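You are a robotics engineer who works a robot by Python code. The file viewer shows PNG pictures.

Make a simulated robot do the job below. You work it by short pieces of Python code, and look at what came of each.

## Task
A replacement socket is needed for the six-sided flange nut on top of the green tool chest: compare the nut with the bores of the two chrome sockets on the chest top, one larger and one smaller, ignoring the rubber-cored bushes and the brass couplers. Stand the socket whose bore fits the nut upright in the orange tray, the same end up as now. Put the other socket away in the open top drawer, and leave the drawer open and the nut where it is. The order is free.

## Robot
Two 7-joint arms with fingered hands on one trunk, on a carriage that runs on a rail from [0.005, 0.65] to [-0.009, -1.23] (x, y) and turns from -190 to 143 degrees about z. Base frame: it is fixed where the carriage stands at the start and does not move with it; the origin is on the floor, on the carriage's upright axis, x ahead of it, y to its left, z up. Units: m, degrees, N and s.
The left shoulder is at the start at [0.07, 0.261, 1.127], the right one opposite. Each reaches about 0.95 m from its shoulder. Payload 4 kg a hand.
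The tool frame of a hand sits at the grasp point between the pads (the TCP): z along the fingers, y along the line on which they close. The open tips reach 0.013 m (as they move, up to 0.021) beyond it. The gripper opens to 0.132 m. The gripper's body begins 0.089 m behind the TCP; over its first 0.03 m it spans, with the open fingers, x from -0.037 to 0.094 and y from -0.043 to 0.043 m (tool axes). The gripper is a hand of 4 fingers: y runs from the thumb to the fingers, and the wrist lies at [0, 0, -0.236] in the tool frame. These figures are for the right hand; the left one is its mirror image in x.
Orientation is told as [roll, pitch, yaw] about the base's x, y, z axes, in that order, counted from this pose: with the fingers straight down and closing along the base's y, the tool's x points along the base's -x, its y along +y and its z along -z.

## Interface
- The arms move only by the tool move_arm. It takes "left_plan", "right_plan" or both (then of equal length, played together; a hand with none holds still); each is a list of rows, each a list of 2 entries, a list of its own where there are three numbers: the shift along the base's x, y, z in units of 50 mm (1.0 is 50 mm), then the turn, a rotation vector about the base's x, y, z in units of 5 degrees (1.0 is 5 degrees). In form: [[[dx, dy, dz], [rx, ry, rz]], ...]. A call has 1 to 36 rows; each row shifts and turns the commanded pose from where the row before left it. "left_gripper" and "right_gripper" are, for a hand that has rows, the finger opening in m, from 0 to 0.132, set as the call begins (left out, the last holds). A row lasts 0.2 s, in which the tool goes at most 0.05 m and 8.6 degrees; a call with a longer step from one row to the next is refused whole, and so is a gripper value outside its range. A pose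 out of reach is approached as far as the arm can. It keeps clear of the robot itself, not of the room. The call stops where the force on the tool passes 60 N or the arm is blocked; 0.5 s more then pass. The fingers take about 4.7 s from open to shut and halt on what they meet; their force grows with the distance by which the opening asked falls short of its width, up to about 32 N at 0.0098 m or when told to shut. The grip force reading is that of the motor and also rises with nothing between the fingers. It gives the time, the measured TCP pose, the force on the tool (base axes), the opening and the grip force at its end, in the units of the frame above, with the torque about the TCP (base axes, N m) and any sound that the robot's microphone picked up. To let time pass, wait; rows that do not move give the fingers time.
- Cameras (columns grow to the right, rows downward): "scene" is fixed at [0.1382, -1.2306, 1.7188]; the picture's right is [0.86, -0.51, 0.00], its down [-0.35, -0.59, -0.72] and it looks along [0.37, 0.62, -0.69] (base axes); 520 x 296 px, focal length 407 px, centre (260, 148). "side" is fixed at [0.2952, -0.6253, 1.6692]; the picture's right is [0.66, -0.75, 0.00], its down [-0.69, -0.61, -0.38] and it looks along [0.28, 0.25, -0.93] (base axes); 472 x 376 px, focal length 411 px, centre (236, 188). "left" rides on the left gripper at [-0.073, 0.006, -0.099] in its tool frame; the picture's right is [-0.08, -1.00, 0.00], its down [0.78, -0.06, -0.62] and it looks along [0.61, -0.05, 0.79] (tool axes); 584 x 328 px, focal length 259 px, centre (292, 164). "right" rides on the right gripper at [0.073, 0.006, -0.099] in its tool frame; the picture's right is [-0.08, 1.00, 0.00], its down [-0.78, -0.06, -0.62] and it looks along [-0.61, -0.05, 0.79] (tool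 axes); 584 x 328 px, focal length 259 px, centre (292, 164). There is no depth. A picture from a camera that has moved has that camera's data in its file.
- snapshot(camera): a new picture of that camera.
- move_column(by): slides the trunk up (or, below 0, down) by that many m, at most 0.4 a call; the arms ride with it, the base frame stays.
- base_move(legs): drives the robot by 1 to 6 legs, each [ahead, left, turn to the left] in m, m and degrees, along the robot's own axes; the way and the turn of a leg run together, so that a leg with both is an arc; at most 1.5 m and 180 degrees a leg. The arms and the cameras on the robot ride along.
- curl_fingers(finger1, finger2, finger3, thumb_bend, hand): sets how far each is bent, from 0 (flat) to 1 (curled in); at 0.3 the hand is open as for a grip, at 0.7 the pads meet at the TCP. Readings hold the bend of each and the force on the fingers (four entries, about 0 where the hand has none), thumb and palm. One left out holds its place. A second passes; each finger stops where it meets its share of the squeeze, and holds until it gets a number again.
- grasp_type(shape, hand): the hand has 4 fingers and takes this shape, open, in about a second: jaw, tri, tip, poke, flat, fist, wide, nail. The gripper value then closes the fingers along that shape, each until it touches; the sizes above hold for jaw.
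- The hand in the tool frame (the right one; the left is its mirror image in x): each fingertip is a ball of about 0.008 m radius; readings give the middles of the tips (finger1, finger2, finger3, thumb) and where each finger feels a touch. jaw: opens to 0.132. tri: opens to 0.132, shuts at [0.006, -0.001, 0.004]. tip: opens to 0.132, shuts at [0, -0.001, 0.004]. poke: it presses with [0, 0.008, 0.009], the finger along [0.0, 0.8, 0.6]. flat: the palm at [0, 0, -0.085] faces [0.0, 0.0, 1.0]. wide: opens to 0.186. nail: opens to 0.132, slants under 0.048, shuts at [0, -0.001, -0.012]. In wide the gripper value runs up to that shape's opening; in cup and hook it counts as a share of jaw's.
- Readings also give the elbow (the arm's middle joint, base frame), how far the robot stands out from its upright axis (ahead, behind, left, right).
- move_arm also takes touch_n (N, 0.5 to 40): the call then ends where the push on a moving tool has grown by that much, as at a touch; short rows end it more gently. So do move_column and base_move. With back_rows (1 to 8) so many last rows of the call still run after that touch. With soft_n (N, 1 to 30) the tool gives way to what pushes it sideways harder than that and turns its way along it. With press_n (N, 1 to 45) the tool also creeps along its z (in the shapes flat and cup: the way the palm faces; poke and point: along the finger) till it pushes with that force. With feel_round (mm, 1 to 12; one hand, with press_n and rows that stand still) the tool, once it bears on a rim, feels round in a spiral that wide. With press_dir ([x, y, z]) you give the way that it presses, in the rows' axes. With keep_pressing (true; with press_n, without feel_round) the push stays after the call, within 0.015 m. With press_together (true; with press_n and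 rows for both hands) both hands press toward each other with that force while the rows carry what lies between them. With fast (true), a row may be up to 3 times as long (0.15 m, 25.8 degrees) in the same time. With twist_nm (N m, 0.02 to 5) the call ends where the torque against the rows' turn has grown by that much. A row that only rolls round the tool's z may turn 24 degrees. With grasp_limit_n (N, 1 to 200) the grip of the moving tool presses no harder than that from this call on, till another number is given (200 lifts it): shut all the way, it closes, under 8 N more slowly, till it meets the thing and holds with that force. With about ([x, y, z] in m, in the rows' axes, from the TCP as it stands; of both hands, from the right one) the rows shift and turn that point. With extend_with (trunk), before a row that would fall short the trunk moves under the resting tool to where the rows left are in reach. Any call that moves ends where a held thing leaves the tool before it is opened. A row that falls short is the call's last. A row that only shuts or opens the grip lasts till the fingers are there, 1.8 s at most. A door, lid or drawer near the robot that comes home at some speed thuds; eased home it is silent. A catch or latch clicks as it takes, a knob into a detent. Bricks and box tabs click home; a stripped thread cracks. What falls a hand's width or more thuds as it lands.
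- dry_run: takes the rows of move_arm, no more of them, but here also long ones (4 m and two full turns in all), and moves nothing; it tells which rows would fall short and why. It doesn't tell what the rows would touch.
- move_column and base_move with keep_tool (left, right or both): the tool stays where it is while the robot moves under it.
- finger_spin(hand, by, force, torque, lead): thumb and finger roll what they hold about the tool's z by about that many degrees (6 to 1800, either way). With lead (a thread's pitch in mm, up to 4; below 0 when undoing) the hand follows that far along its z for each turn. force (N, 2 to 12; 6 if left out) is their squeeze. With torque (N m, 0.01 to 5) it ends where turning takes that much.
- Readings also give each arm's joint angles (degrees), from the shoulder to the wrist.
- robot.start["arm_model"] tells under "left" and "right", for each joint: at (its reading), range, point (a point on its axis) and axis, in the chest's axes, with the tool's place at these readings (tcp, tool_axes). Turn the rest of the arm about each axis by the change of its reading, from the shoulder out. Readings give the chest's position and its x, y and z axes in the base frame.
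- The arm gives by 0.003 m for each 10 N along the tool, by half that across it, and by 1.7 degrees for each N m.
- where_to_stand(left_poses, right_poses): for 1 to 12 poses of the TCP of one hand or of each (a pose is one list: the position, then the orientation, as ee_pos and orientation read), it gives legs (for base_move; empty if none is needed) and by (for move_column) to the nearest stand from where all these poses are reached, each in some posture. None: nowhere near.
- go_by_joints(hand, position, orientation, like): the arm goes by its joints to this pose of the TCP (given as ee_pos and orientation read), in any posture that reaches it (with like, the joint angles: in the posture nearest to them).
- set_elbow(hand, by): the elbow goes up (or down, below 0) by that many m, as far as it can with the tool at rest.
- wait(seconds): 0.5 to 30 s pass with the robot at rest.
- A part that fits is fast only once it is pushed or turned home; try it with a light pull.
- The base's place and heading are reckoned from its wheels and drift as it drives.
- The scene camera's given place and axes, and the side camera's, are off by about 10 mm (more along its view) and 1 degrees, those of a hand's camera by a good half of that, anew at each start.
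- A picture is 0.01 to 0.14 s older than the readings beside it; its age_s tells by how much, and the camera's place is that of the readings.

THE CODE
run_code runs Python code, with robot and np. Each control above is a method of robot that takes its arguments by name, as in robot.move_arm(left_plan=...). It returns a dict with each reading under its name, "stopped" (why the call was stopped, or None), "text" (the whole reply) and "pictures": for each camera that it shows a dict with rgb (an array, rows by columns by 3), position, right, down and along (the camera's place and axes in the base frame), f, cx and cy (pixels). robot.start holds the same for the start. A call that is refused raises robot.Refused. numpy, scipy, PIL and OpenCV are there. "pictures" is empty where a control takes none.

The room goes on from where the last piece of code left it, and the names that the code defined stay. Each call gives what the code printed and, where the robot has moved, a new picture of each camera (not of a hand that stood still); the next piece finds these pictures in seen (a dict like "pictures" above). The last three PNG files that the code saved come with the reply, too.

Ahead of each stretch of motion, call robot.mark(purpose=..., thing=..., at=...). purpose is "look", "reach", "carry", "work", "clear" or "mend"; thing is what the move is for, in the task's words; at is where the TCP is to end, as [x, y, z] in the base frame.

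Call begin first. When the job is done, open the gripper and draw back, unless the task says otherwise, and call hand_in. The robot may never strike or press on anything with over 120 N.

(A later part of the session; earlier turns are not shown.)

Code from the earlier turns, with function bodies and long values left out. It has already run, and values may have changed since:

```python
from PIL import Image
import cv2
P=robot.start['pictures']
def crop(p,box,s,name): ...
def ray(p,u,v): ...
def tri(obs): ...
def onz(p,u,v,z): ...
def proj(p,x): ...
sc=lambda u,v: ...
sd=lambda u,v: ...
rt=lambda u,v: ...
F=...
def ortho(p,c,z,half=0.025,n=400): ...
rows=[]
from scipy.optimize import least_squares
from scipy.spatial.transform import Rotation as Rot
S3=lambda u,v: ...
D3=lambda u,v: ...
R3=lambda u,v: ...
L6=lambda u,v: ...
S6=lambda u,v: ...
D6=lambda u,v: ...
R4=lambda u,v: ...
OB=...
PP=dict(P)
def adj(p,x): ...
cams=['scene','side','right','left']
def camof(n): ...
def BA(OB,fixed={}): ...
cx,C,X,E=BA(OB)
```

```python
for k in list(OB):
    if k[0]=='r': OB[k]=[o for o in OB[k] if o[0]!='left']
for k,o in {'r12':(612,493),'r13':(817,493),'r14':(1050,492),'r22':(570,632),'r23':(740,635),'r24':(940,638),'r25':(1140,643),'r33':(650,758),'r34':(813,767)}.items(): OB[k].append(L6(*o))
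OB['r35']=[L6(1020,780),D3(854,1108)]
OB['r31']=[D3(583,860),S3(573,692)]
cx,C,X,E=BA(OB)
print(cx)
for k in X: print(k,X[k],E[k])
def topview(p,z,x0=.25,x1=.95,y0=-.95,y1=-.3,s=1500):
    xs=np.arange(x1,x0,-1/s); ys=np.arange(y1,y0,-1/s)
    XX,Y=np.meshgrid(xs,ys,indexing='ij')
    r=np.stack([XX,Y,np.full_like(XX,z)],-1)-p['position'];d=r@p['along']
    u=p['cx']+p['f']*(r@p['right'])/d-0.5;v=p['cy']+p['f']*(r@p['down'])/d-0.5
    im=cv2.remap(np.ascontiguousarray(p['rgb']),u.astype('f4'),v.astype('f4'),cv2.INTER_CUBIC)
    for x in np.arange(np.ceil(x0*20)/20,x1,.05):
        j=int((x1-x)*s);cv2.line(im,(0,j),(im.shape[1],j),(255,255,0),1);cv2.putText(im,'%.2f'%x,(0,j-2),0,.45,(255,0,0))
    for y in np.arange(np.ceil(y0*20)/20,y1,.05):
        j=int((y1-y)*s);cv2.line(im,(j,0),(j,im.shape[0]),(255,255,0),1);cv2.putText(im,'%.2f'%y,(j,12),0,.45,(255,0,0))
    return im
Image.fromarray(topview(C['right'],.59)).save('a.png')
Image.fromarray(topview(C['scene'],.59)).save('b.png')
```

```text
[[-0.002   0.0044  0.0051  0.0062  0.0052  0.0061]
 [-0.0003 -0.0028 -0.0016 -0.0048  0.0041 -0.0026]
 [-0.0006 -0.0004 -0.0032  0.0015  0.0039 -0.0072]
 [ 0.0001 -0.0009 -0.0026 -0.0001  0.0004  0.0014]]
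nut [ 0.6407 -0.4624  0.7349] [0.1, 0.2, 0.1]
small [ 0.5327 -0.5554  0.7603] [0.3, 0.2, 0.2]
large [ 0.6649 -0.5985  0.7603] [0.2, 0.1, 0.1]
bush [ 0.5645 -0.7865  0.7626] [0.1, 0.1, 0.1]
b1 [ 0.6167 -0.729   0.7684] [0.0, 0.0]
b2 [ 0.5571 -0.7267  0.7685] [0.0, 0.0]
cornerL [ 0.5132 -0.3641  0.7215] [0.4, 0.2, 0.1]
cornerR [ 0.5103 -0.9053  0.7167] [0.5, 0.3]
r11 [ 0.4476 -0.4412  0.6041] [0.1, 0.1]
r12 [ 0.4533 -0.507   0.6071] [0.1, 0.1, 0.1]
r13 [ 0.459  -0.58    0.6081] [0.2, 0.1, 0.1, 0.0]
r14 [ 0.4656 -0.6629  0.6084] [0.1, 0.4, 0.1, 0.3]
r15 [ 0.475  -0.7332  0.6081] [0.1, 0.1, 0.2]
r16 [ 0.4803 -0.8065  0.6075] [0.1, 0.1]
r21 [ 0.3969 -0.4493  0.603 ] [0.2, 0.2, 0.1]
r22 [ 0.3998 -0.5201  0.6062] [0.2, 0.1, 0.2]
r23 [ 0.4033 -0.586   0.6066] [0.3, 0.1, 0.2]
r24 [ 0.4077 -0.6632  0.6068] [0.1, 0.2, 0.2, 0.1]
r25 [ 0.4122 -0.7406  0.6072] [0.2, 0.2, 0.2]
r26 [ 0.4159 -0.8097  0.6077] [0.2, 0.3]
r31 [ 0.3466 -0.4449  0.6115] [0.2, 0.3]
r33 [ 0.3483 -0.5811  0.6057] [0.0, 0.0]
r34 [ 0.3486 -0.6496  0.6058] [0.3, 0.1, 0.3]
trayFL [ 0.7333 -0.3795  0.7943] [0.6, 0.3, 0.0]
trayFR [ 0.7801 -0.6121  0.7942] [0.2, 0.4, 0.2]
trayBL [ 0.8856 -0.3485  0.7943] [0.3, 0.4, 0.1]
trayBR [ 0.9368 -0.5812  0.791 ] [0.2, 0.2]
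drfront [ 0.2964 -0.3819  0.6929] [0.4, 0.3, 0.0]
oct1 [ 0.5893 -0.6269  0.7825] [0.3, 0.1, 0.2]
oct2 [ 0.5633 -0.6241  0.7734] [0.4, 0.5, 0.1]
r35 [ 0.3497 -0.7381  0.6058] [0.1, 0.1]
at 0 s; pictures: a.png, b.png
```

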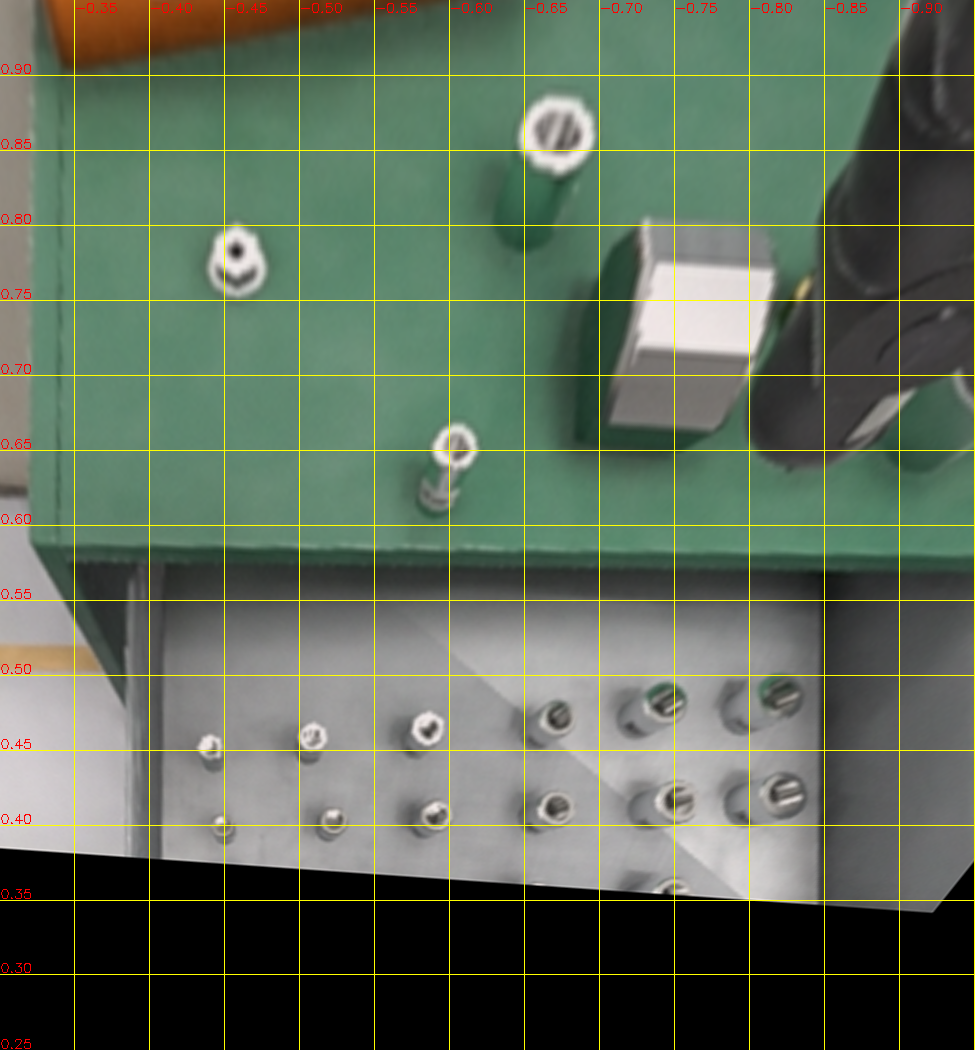

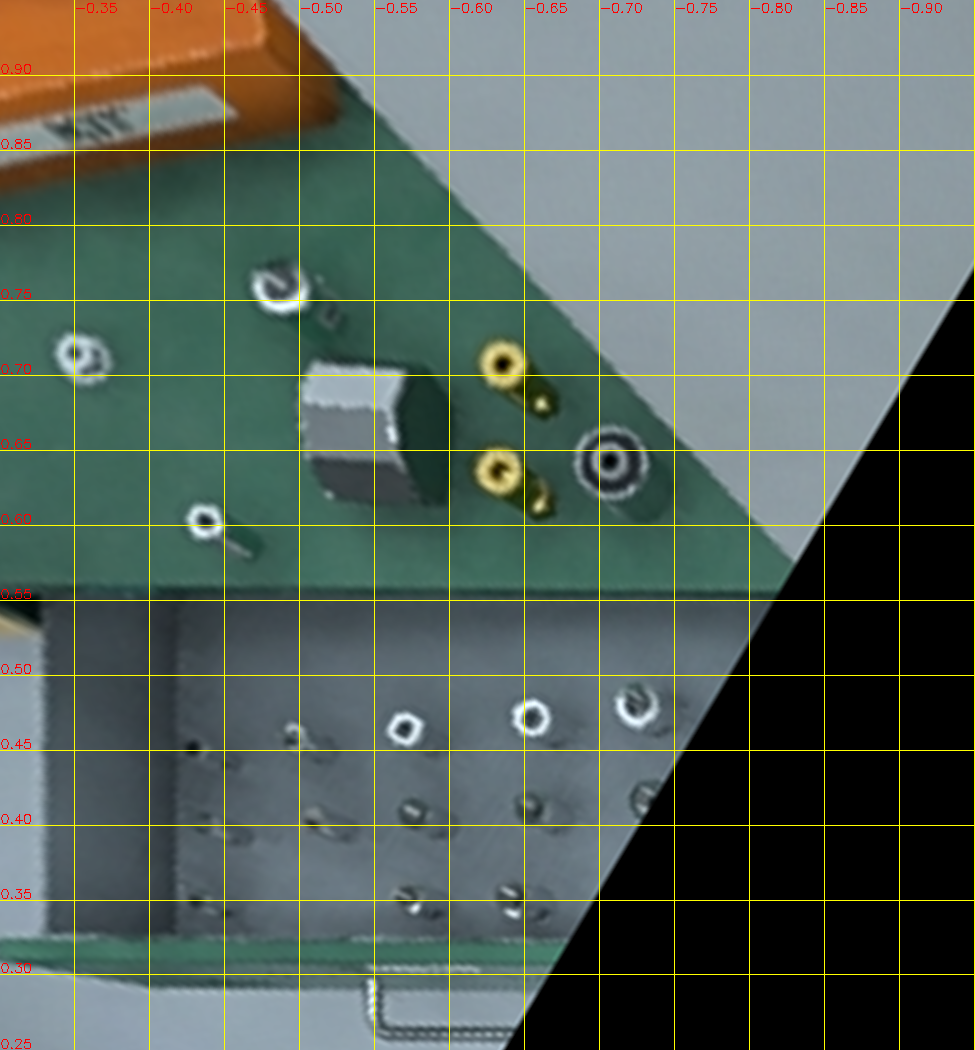

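```python
poses=[[0.533,-0.555,0.75,0,0,0],[0.433,-0.623,0.61,0,0,0],[0.665,-0.5985,0.75,0,0,11],[0.825,-0.49,0.755,0,0,11],[0.825,-0.49,0.87,0,0,11]]
print(robot.where_to_stand(right_poses=poses))
print(robot.where_to_stand(right_poses=poses[:2]))
print(robot.where_to_stand(right_poses=poses[:3]))
print(robot.where_to_stand(right_poses=poses[2:]))
# drawer floor / walls
print('floor corner',[onz(C['left'],380+1155/6,835/6,z) for z in (.57,.58,.59)])
print('floor edge right wall', [onz(C['right'],355/3,380/3,z) for z in (.57,.58,.59)],[onz(C['side'],1102/3,1032/3,z) for z in (.57,.58,.59)])
print('floor edge left wall', [onz(C['right'],1000/3,340/3,z) for z in (.57,.58,.59)],[onz(C['scene'],722/3,612/3,z) for z in (.57,.58,.59)])
for uv in [(538,468),(640,570),(510,708),(405,605)]: print('block',onz(C['side'],240+uv[0]/6,160+uv[1]/6,.755))
crop(P['left'],(0,0,584,328),3,'a.png')
```

```text
{'stopped': None, 'text': 'legs: [[-0.0022, -0.307, 0.0], [0.0, 0.0, 60.0]]\nby: 0.0', 'legs': [[-0.0022, -0.307, 0.0], [0.0, 0.0, 60.0]], 'by': 0.0, 'pictures': {}}
{'stopped': None, 'text': 'legs: []\nby: -0.1', 'legs': [], 'by': -0.1, 'pictures': {}}
{'stopped': None, 'text': 'legs: [[-0.0011, -0.15, 0.0], [0.0, 0.0, 15.0]]\nby: -0.1', 'legs': [[-0.0011, -0.15, 0.0], [0.0, 0.0, 15.0]], 'by': -0.1, 'pictures': {}}
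{'stopped': None, 'text': 'legs: [[-0.0022, -0.307, 0.0], [0.0, 0.0, 60.0]]\nby: 0.0', 'legs': [[-0.0022, -0.307, 0.0], [0.0, 0.0, 60.0]], 'by': 0.0, 'pictures': {}}
floor corner [array([ 0.3093, -0.8605,  0.57  ]), array([ 0.3147, -0.8473,  0.58  ]), array([ 0.3201, -0.834 ,  0.59  ])]
floor edge right wall [array([ 0.5782, -0.8633,  0.57  ]), array([ 0.573 , -0.8552,  0.58  ]), array([ 0.5678, -0.8472,  0.59  ])] [array([ 0.534, -0.861,  0.57 ]), array([ 0.5318, -0.8589,  0.58  ]), array([ 0.5297, -0.8567,  0.59  ])]
floor edge left wall [array([ 0.5781, -0.4059,  0.57  ]), array([ 0.5729, -0.4073,  0.58  ]), array([ 0.5677, -0.4086,  0.59  ])] [array([ 0.5527, -0.4012,  0.57  ]), array([ 0.549 , -0.4084,  0.58  ]), array([ 0.5454, -0.4157,  0.59  ])]
block [ 0.6253 -0.6261  0.755 ]
block [ 0.619  -0.6785  0.755 ]
block [ 0.5452 -0.6727  0.755 ]
block [ 0.5498 -0.6203  0.755 ]
at 0 s; pictures: scene, side, a.png
```

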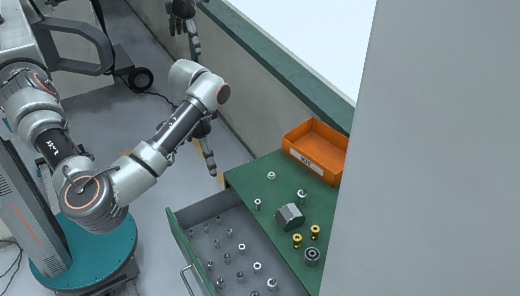

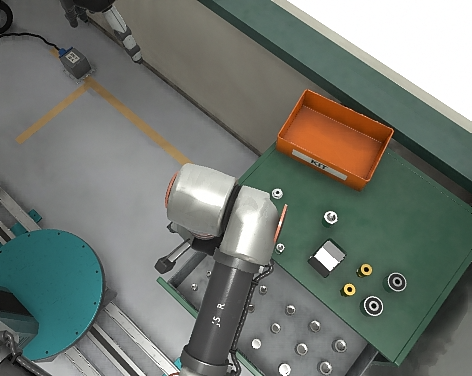

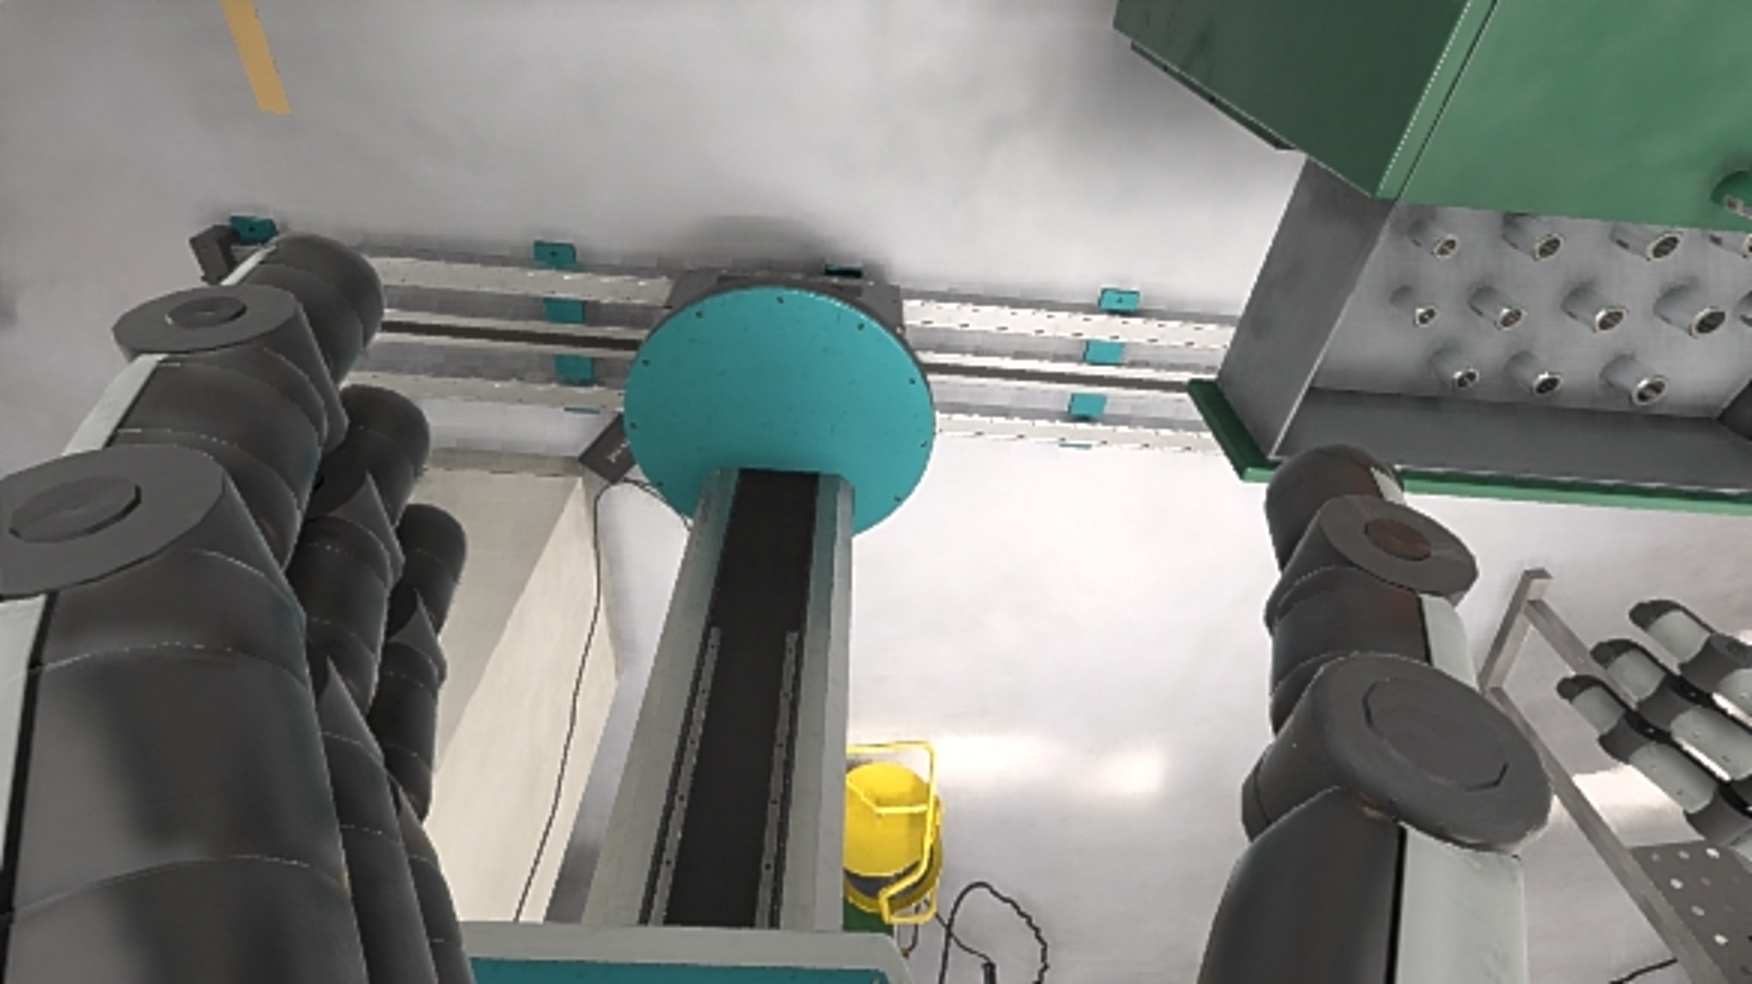

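```python
th=np.radians(38);d=np.array([-0.0024,-0.33])
c,s=np.cos(th/2),np.sin(th/2)
leg=np.array([[c,s],[-s,c]])@d/(s/(th/2))
print(leg)
robot.mark(purpose='reach',thing='larger chrome socket',at=[0.665,-0.5985,0.752])
r=robot.base_move(legs=[[float(leg[0]),float(leg[1]),38.0]])
print(r['text'])
```

```text
[-0.1117 -0.317 ]
clock: 2.6
left_ee_pos: [0.4867, -0.0626, 1.0593]
left_orientation: [0.0, 0.0, 37.6]
left_contact_force: [0.7, 0.0, -0.9]
left_torque: [-0.04, 0.0, 0.0]
left_grip_width: 0.1316
left_gripper_force: 0.0
left_shape: jaw
left_bend: [0.3, 0.3, 0.3, 0.3]
left_finger forces: [0.0, 0.0, 0.0, 0.0, 0.1, 0.0]
left_fingertips: [[-0.0232, 0.0739, 0.0051], [0.0003, 0.075, 0.0048], [0.0225, 0.0735, 0.0047], [0.0002, -0.0763, 0.0041]]
left_joint angles: [101.5, -2.9, -78.7, 57.4, -85.9, 105.1, -28.0]
left_elbow: [0.2112, 0.0991, 1.2066]
right_ee_pos: [0.6071, -0.4656, 0.9543]
right_orientation: [0.0, 0.1, 37.5]
right_contact_force: [-0.9, -0.3, 0.6]
right_torque: [0.01, 0.02, 0.0]
right_grip_width: 0.1318
right_gripper_force: 0.0
right_shape: jaw
right_bend: [0.3, 0.3, 0.3, 0.3]
right_finger forces: [0.0, 0.0, 0.0, 0.0, 0.0, 0.0]
right_fingertips: [[0.0229, 0.0739, 0.0055], [-0.0005, 0.0737, 0.0055], [-0.0225, 0.0746, 0.0049], [-0.0006, -0.0747, 0.0045]]
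right_joint angles: [26.8, 82.1, -10.8, 110.1, -91.2, 107.6, 112.5]
right_elbow: [0.4796, -0.7557, 1.091]
trunk travel left (down, up): [-0.605, 0.335]
robot x, y, heading: [0.0009, -0.3343, 37.6]
stands out: [0.83, 0.779, 1.013, 0.949]
chest position: [-0.0026, -0.332, 1.127]
chest axes: [[0.7923, 0.6101, 0.0003], [-0.6101, 0.7923, 0.0004], [0.0, -0.0005, 1.0]]
at 3 s; pictures: scene, right, left, side
```

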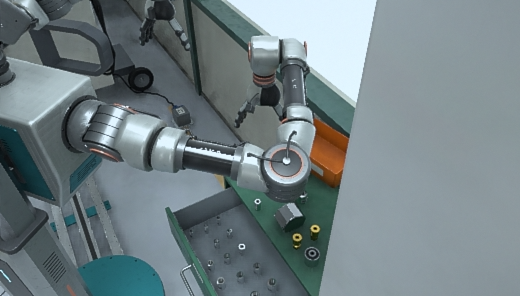

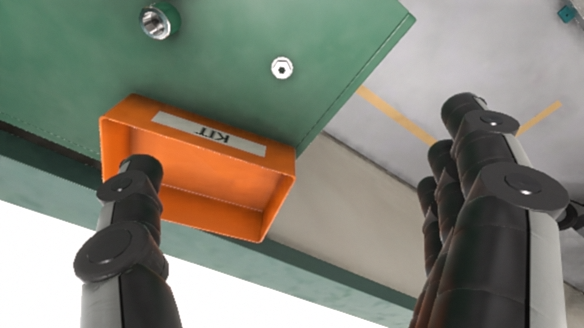

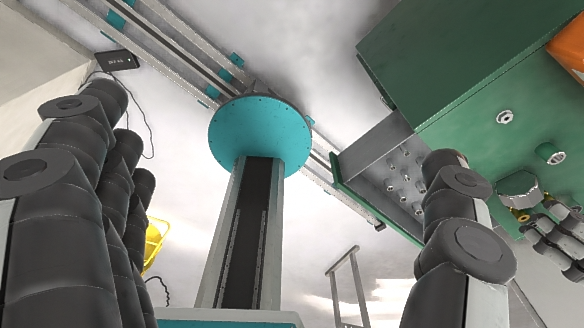

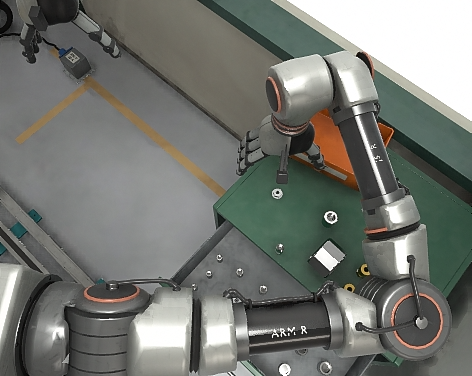

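```python
PP['right_1']=seen['right'];PP['left_1']=seen['left'];PP['side_1']=seen['side']
def cal(p,name): return adj(p,cx[cams.index(name)])
q=cal(seen['right'],'right')
for k in ('nut','large','cornerL','trayFL','trayFR','trayBL'): print(k,proj(q,X[k]))
ims=[]
for k in ('nut','large'):
    im=ortho(q,X[k],X[k][2],n=600)
    for t in range(0,600,60): cv2.line(im,(t,0),(t,10),(255,0,0),1);cv2.line(im,(0,t),(10,t),(255,0,0),1)
    ims.append(im)
Image.fromarray(np.hstack(ims)).save('a.png')
crop(seen['right'],(80,0,440,260),4,'b.png')
crop(seen['left'],(380,0,584,240),5,'c.png')
def rows_to(p0,pts):
    out=[];p=np.array(p0,float)
    for t in pts:
        t=np.array(t,float);d=t-p;out.append([list(d[:3]/.05),[0,0,d[3]/5]]);p=t
    return out
p0=list(r['right_ee_pos'])+[37.5]
print(robot.dry_run(right_plan=rows_to(p0,[[.665,-.5985,.82,25],[.665,-.5985,.75,25],[.68,-.59,.85,25],[.825,-.49,.85,15],[.825,-.49,.755,15],[.825,-.49,.84,15],[.533,-.555,.82,0],[.533,-.555,.75,0],[.433,-.623,.78,0],[.433,-.623,.61,0]]))['text'])
```

```text
nut [279.9832  70.3949]
large [152.4758  23.6544]
cornerL [412.8305  20.7014]
trayFL [294.3226 178.337 ]
trayFR [ 98.7691 117.8628]
trayBL [258.8627 243.0269]
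every row is in reach
right fingertips at the last pose, as now bent (base frame): [[0.41, -0.549, 0.604], [0.433, -0.549, 0.604], [0.456, -0.548, 0.604], [0.433, -0.698, 0.605]]
at 3 s; pictures: scene, side, a.png, b.png, c.png
```

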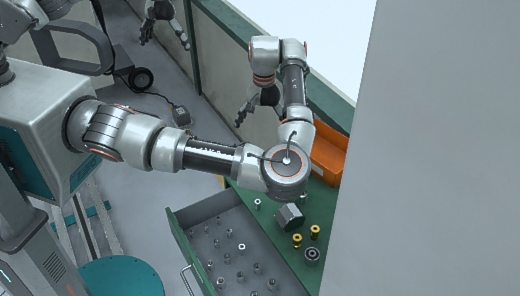

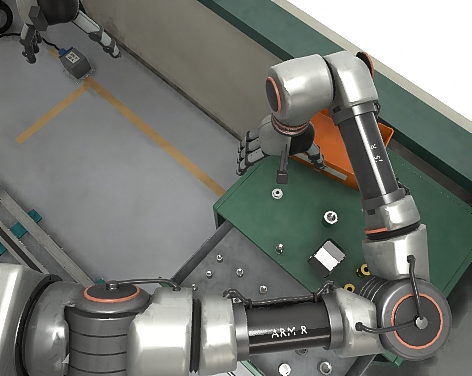

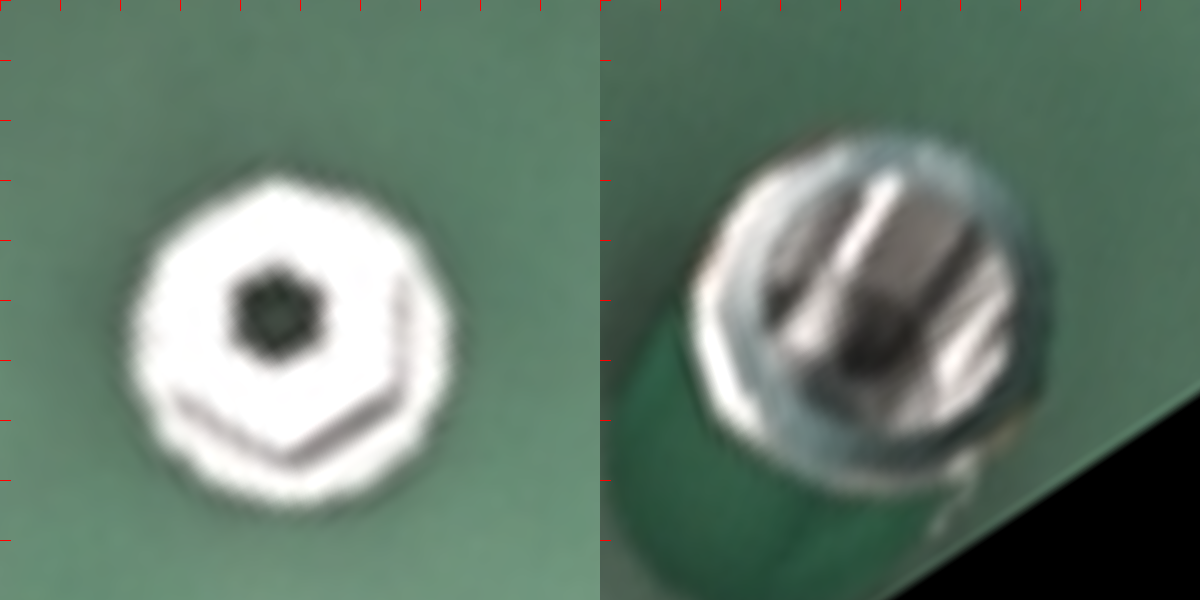

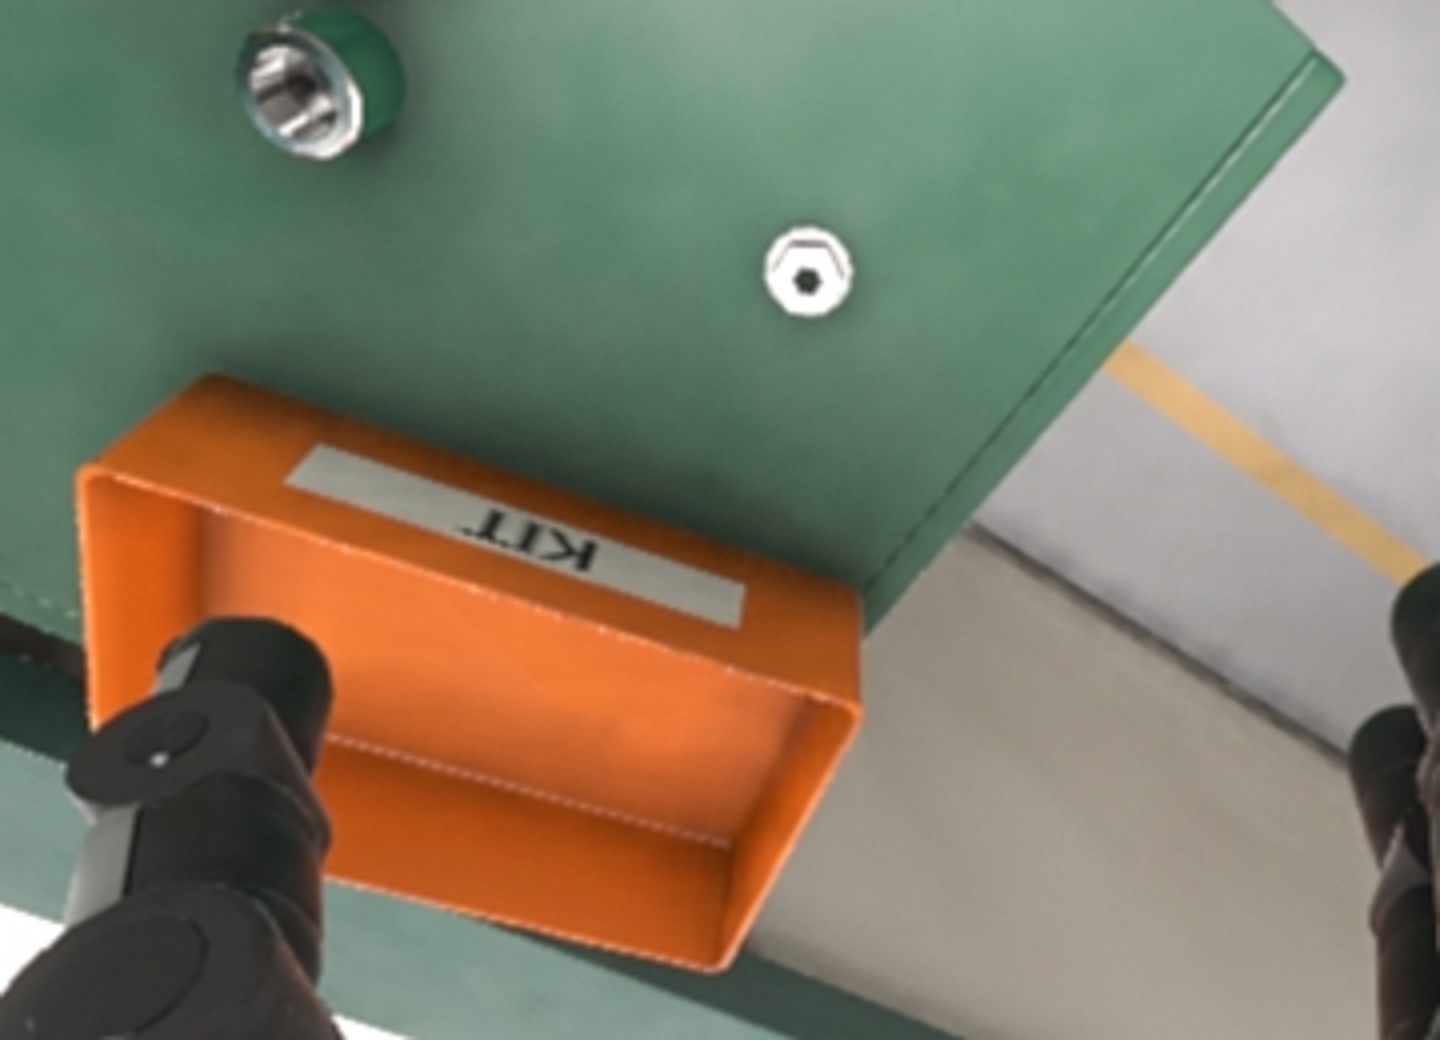

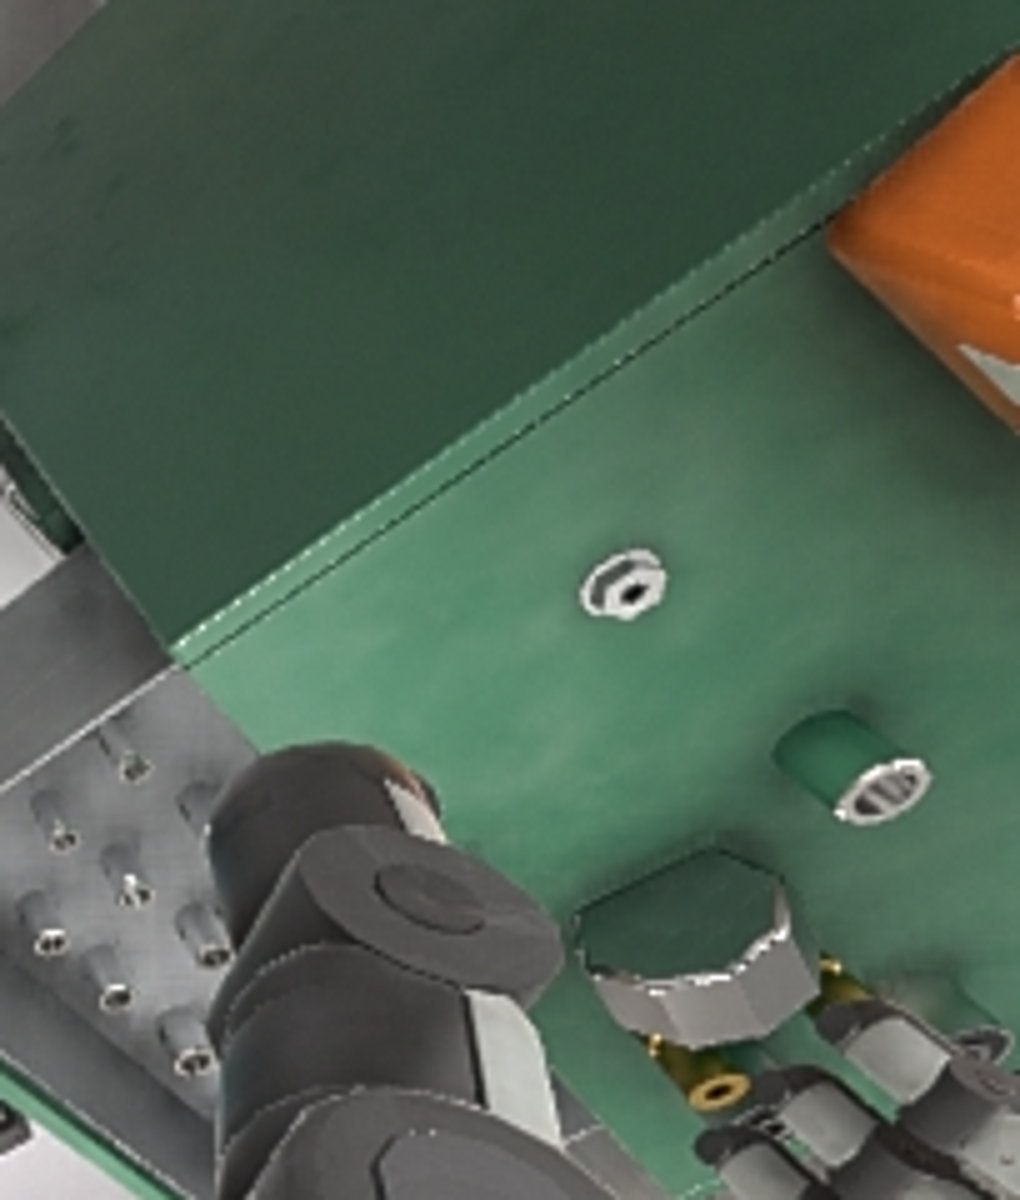

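```python
from scipy.interpolate import PchipInterpolator
R1=lambda u,v:('right_1',80+u/4,v/4); L1=lambda u,v:('left_1',380+u/5,v/5)
OB['nut']+=[R1(807,281),L1(632,593)];OB['large']+=[R1(299,94),L1(883,791)];OB['cornerL']+=[R1(1346,78),L1(168,652)]
OB['trayFL']+=[R1(861,712)];OB['trayFR']+=[R1(81,468)];OB['trayBL']+=[R1(722,971)]
OB['r11']+=[L1(135,768)];OB['r21']+=[L1(63,838)];OB['r31']+=[L1(51,941)];OB['r22']+=[L1(133,892)];OB['r23']+=[L1(213,955)];OB['r33']+=[L1(194,1062)]
cx,C,X,E=BA(OB)
print(cx)
for k in ('nut','large','small','cornerL','trayFL','r11','r23'): print(k,X[k],E[k])
def path(p0,wps,n,ease=True):
    W=np.array([p0]+list(wps),float)
    L=np.r_[0,np.cumsum(np.maximum(np.linalg.norm(np.diff(W[:,:3],axis=0),axis=1),1e-4))];L/=L[-1]
    t=np.arange(1,n+1)/n
    if ease: t=.3*t+.7*(3*t**2-2*t**3)
    return [[[float(a) for a in x] for x in row] for row in rows_to(p0,PchipInterpolator(L,W)(t))]
def cur(r): return list(r['right_ee_pos'])+[r['right_orientation'][2]]
def show(r):
    print('stopped',r['stopped'])
    print('\n'.join(l for l in r['text'].split('\n') if not l.startswith('left_')))
g=X['large']
r=robot.move_arm(right_plan=path(cur(r),[[g[0],g[1],.80,20]],10),right_gripper=0.06)
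show(r)
```

```text
[[-0.0013  0.0025  0.0111  0.0031  0.0046 -0.01  ]
 [-0.0033  0.      0.0011 -0.0043  0.0088 -0.0165]
 [-0.0011 -0.0066 -0.0003 -0.014  -0.0024 -0.0261]
 [-0.021   0.0354 -0.0042  0.1101  0.0039  0.0564]]
nut [ 0.6411 -0.4644  0.7343] [0.2, 0.3, 0.4, 1.1, 5.1]
large [ 0.6661 -0.5981  0.7617] [0.2, 0.7, 1.1, 0.9, 10.7]
small [ 0.5339 -0.5581  0.7599] [0.1, 0.2, 0.1]
cornerL [ 0.5142 -0.3671  0.7153] [0.2, 0.4, 3.5, 0.7, 7.6]
trayFL [ 0.7337 -0.3798  0.7918] [0.6, 0.5, 0.1, 0.4]
r11 [ 0.4465 -0.4507  0.6143] [0.9, 1.1, 6.7]
r23 [ 0.4073 -0.5923  0.6077] [0.3, 0.3, 2.3, 3.8]
stopped None
clock: 5.0
right_ee_pos: [0.668, -0.5977, 0.7992]
right_orientation: [0.1, 0.0, 19.9]
right_contact_force: [-0.7, 0.6, -0.3]
right_torque: [0.01, -0.04, -0.01]
right_grip_width: 0.0593
right_gripper_force: 0.1
right_shape: jaw
right_bend: [0.52, 0.52, 0.52, 0.52]
right_finger forces: [0.0, 0.1, 0.0, 0.0, 0.0, 0.0]
right_fingertips: [[0.0234, 0.0385, 0.0046], [0.0005, 0.0387, 0.005], [-0.0231, 0.0385, 0.0055], [-0.0004, -0.039, 0.0029]]
right_joint angles: [15.9, 102.6, -45.1, 94.9, -78.7, 60.8, 102.8]
right_elbow: [0.4407, -0.7886, 1.1925]
right joints allow a turn about the tool's z of: [70.0, -270.0]
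trunk travel left (down, up): [-0.605, 0.335]
robot x, y, heading: [0.0009, -0.3346, 37.6]
stands out: [0.83, 0.779, 1.013, 0.948]
chest position: [-0.0024, -0.3319, 1.127]
chest axes: [[0.7921, 0.6103, 0.0], [-0.6103, 0.7921, 0.0001], [0.0001, -0.0001, 1.0]]
at 5 s; pictures: scene, right, side
```

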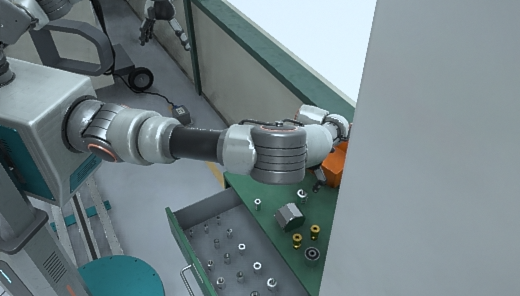

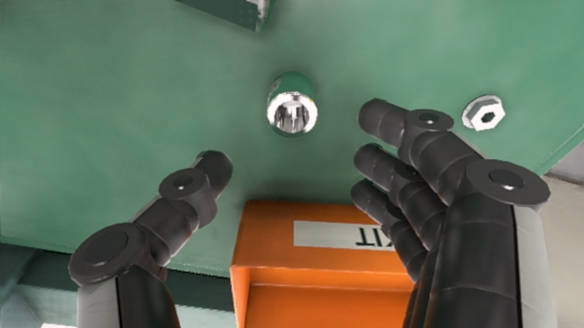

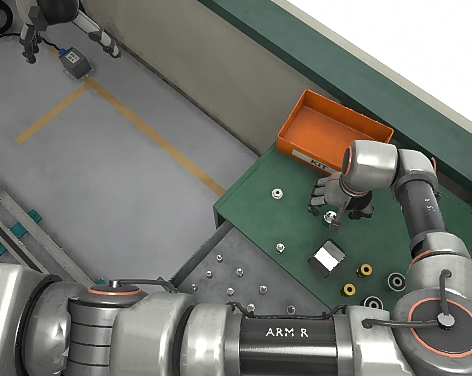

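```python
PP['right_2']=seen['right'];PP['side_2']=seen['side'];PP['scene_2']=seen['scene']
for n in ('left','left_1','right','right_1','right_2'): print(n,{a:b for a,b in PP[n].items() if a!='rgb'})
OB0={k:list(v) for k,v in OB.items()}
OB={k:[o for o in v if o[0]!='left_1'] for k,v in OB.items()}
cx,C,X,E=BA(OB)
print(cx)
for k in ('nut','large','small','cornerL','trayFL','r11','r23'): print(k,X[k],E[k])
for k,v in OB0.items():
    for o in v:
        if o[0]=='left_1': print(k,o,proj(C['left_1'],X[k]))
def tips(r):
    o=r['right_orientation'];R=Rot.from_euler('xyz',o,degrees=True).as_matrix()@np.diag([-1,1,-1])
    return np.array(r['right_ee_pos'])+np.array(r['right_fingertips'])@R.T
def overlay(p,box,s,pts,name,rad=None):
    im=np.array(Image.fromarray(p['rgb']).crop(box).resize(((box[2]-box[0])*s,(box[3]-box[1])*s),Image.BICUBIC))
    for i,x in enumerate(pts):
        u=(proj(p,x)-box[:2])*s;c=(int(u[0]),int(u[1]))
        cv2.drawMarker(im,c,(255,0,0),0,10,1)
        if rad and rad[i]: cv2.circle(im,c,int(s*p['f']*rad[i]/((x-p['position'])@p['along'])),(255,255,0),1)
    Image.fromarray(im).save(name)
overlay(C['right_2'],(170,0,530,280),4,list(tips(r))+[X['large'],X['nut'],X['trayFR']],'a.png',[.008]*4+[0]*3)
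overlay(C['side_2'],(280,160,400,260),8,list(tips(r))+[X['large']],'b.png',[.008]*4+[0])
```

```text
left {'position': array([ 0.6264, -0.0799,  1.1574]), 'right': array([ 0.076 , -0.9971, -0.0004]), 'down': array([-0.7848, -0.06  ,  0.6168]), 'along': array([-0.6151, -0.0465, -0.7871]), 'f': 259.1, 'cx': 292.0, 'cy': 164.0, 'age_s': 0.022}
left_1 {'position': array([ 0.5417, -0.0135,  1.1575]), 'right': array([ 0.6693, -0.743 , -0.0013]), 'down': array([-0.5845, -0.5276,  0.6164]), 'along': array([-0.4587, -0.4118, -0.7875]), 'f': 259.1, 'cx': 292.0, 'cy': 164.0, 'age_s': 0.031}
right {'position': array([ 0.3291, -0.4725,  1.0527]), 'right': array([ 0.0773,  0.997 , -0.0005]), 'down': array([ 0.7851, -0.0605,  0.6164]), 'along': array([ 0.6146, -0.048 , -0.7874]), 'f': 259.1, 'cx': 292.0, 'cy': 164.0, 'age_s': 0.023}
right_1 {'position': array([ 0.5467, -0.5067,  1.0524]), 'right': array([-0.5472,  0.8369,  0.0015]), 'down': array([0.6588, 0.4296, 0.6175]), 'along': array([ 0.5162,  0.339 , -0.7865]), 'f': 259.1, 'cx': 292.0, 'cy': 164.0, 'age_s': 0.032}
right_2 {'position': array([ 0.5968, -0.6186,  0.8981]), 'right': array([-0.2688,  0.9632,  0.004 ]), 'down': array([0.7584, 0.2091, 0.6174]), 'along': array([ 0.5938,  0.169 , -0.7866]), 'f': 259.1, 'cx': 292.0, 'cy': 164.0, 'age_s': 0.031}
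[[-0.0012  0.0045  0.0052  0.0051  0.003   0.0079]
 [-0.0005 -0.0018 -0.0021 -0.0067  0.0032 -0.0026]
 [-0.0009 -0.0027 -0.0048  0.0018  0.0012 -0.0095]
 [ 0.0017  0.0023  0.0005 -0.0014  0.0022  0.0008]]
nut [ 0.6377 -0.4635  0.7347] [0.1, 0.1, 0.2, 0.1]
large [ 0.6619 -0.5994  0.7605] [0.2, 0.1, 0.2, 0.1]
small [ 0.5296 -0.5564  0.7606] [0.2, 0.1, 0.1]
cornerL [ 0.509  -0.3658  0.7232] [0.6, 0.1, 0.2, 0.3]
trayFL [ 0.731  -0.3806  0.7931] [0.6, 0.5, 0.2, 0.2]
r11 [ 0.4438 -0.4431  0.6063] [0.1, 0.0]
r23 [ 0.3999 -0.5872  0.6087] [0.3, 0.1, 0.2]
nut ('left_1', 506.4, 118.6) [508.454 118.933]
large ('left_1', 556.6, 158.2) [558.4099 159.2141]
cornerL ('left_1', 413.6, 130.4) [414.6507 130.0227]
r11 ('left_1', 407.0, 153.6) [391.2842 140.5903]
r21 ('left_1', 392.6, 167.6) [376.7821 154.0721]
r22 ('left_1', 406.6, 178.4) [393.5969 168.0296]
r23 ('left_1', 422.6, 191.0) [408.1426 179.4516]
r31 ('left_1', 390.2, 188.2) [361.2663 166.1459]
r33 ('left_1', 418.8, 212.4) [390.7078 188.9124]
at 5 s; pictures: a.png, b.png
```

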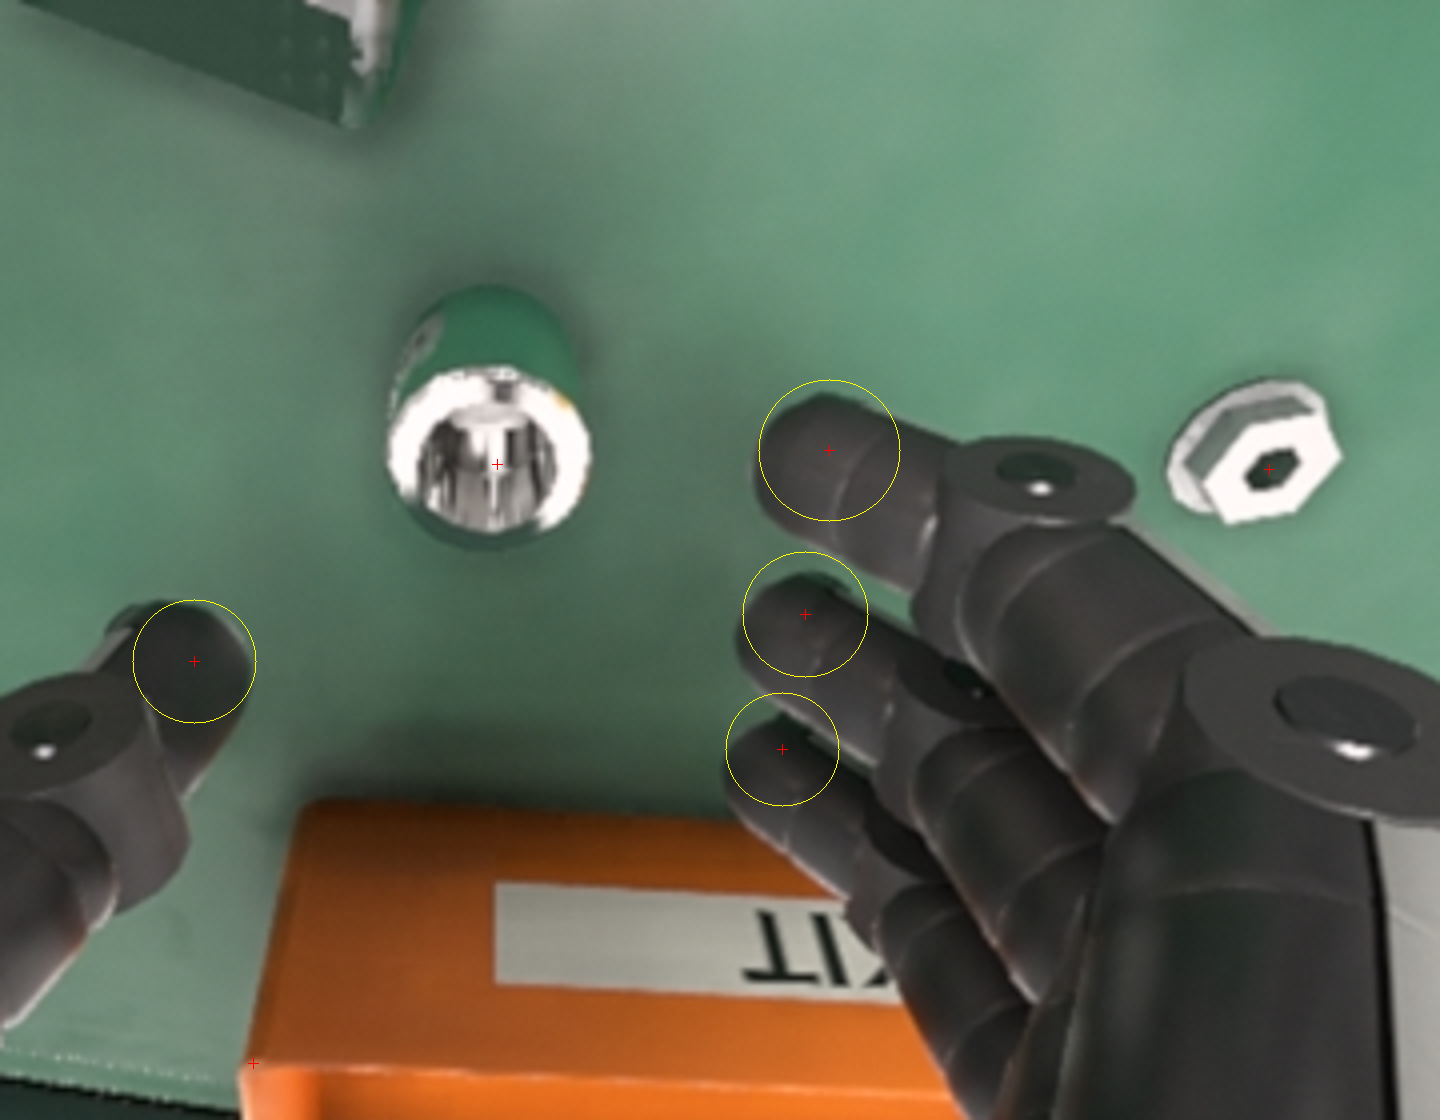

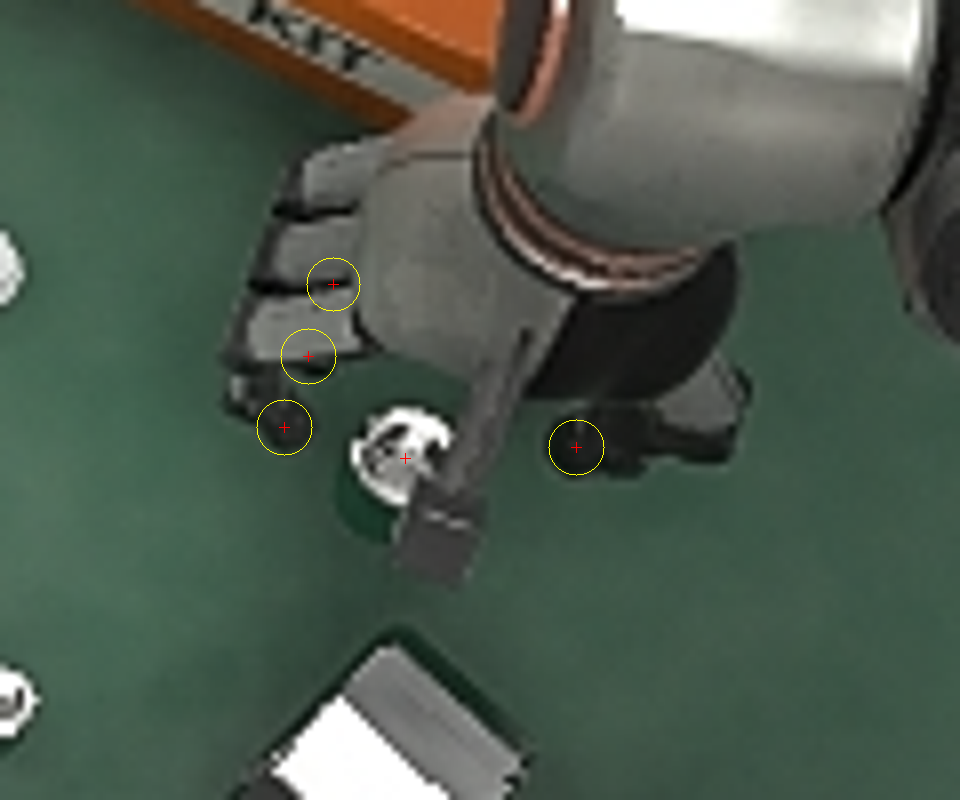

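```python
R2=lambda u,v:('right_2',170+u/4,v/4)
OB['nut']+=[R2(1273,469)];OB['large']+=[R2(490,461)];OB['trayFR']+=[R2(242,1066)]
T=tips(r);FX={}
for i,uv in enumerate([(825,465),(799,636),(780,772),(191,665)]):
    OB['t%d'%i]=[R2(*uv)];FX['t%d'%i]=(T[i],.0012)
cx,C,X,E=BA(OB,FX)
print(cx)
for k in ('nut','large','small','cornerL','cornerR','trayFL','trayFR','trayBL','trayBR','r13','r14','r23','r24','t0','t1','t2','t3'): print(k,X[k],E[k])
print(T)
print('base of socket',[onz(C['right_2'],170+492/4,284/4,z) for z in (.718,.722,.726)])
ims=[]
for k in ('nut','large'):
    im=ortho(C['right_2'],X[k],X[k][2],n=600)
    for t in range(0,600,60): cv2.line(im,(t,0),(t,10),(255,0,0),1);cv2.line(im,(0,t),(10,t),(255,0,0),1)
    ims.append(im)
Image.fromarray(np.hstack(ims)).save('a.png')
```

```text
[[-0.0024  0.0052  0.0045  0.0042  0.0036  0.01  ]
 [-0.0017 -0.0017 -0.0021 -0.0081  0.0041 -0.0004]
 [ 0.0008 -0.0048 -0.0042  0.0017 -0.0042 -0.0093]
 [ 0.0012  0.0014  0.0009 -0.0021  0.0011  0.0031]]
nut [ 0.636  -0.4643  0.7342] [0.1, 0.1, 0.5, 0.2, 0.1]
large [ 0.6602 -0.6002  0.7588] [0.2, 0.2, 0.1, 0.2, 0.2]
small [ 0.5284 -0.5568  0.7586] [0.2, 0.2, 0.2]
cornerL [ 0.5081 -0.3662  0.7211] [0.5, 0.1, 0.1, 0.2]
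cornerR [ 0.5046 -0.9066  0.7181] [0.6, 0.3]
trayFL [ 0.7306 -0.3811  0.7906] [0.7, 0.4, 0.1, 0.2]
trayFR [ 0.7753 -0.6149  0.7935] [0.4, 0.1, 0.8, 0.4, 0.5]
trayBL [ 0.8821 -0.3503  0.7913] [0.3, 0.5, 0.3, 0.3]
trayBR [ 0.9322 -0.5836  0.7895] [0.2, 0.2]
r13 [ 0.4538 -0.5818  0.6085] [0.2, 0.1, 0.1, 0.0]
r14 [ 0.4604 -0.6646  0.6089] [0.1, 0.4, 0.2, 0.3]
r23 [ 0.3983 -0.5876  0.6072] [0.3, 0.1, 0.2]
r24 [ 0.4025 -0.6647  0.6075] [0.1, 0.2, 0.2, 0.1]
t0 [ 0.6325 -0.5693  0.7946] [0.0]
t1 [ 0.6549 -0.5614  0.7946] [0.0]
t2 [ 0.6772 -0.5532  0.7946] [0.1]
t3 [ 0.6803 -0.634   0.7951] [0.1]
[[ 0.6329 -0.5695  0.7947]
 [ 0.6544 -0.5615  0.7943]
 [ 0.6766 -0.5536  0.7938]
 [ 0.6816 -0.6342  0.7962]]
base of socket [array([ 0.6479, -0.6035,  0.718 ]), array([ 0.6466, -0.6038,  0.722 ]), array([ 0.6453, -0.6042,  0.726 ])]
at 5 s; pictures: a.png
```

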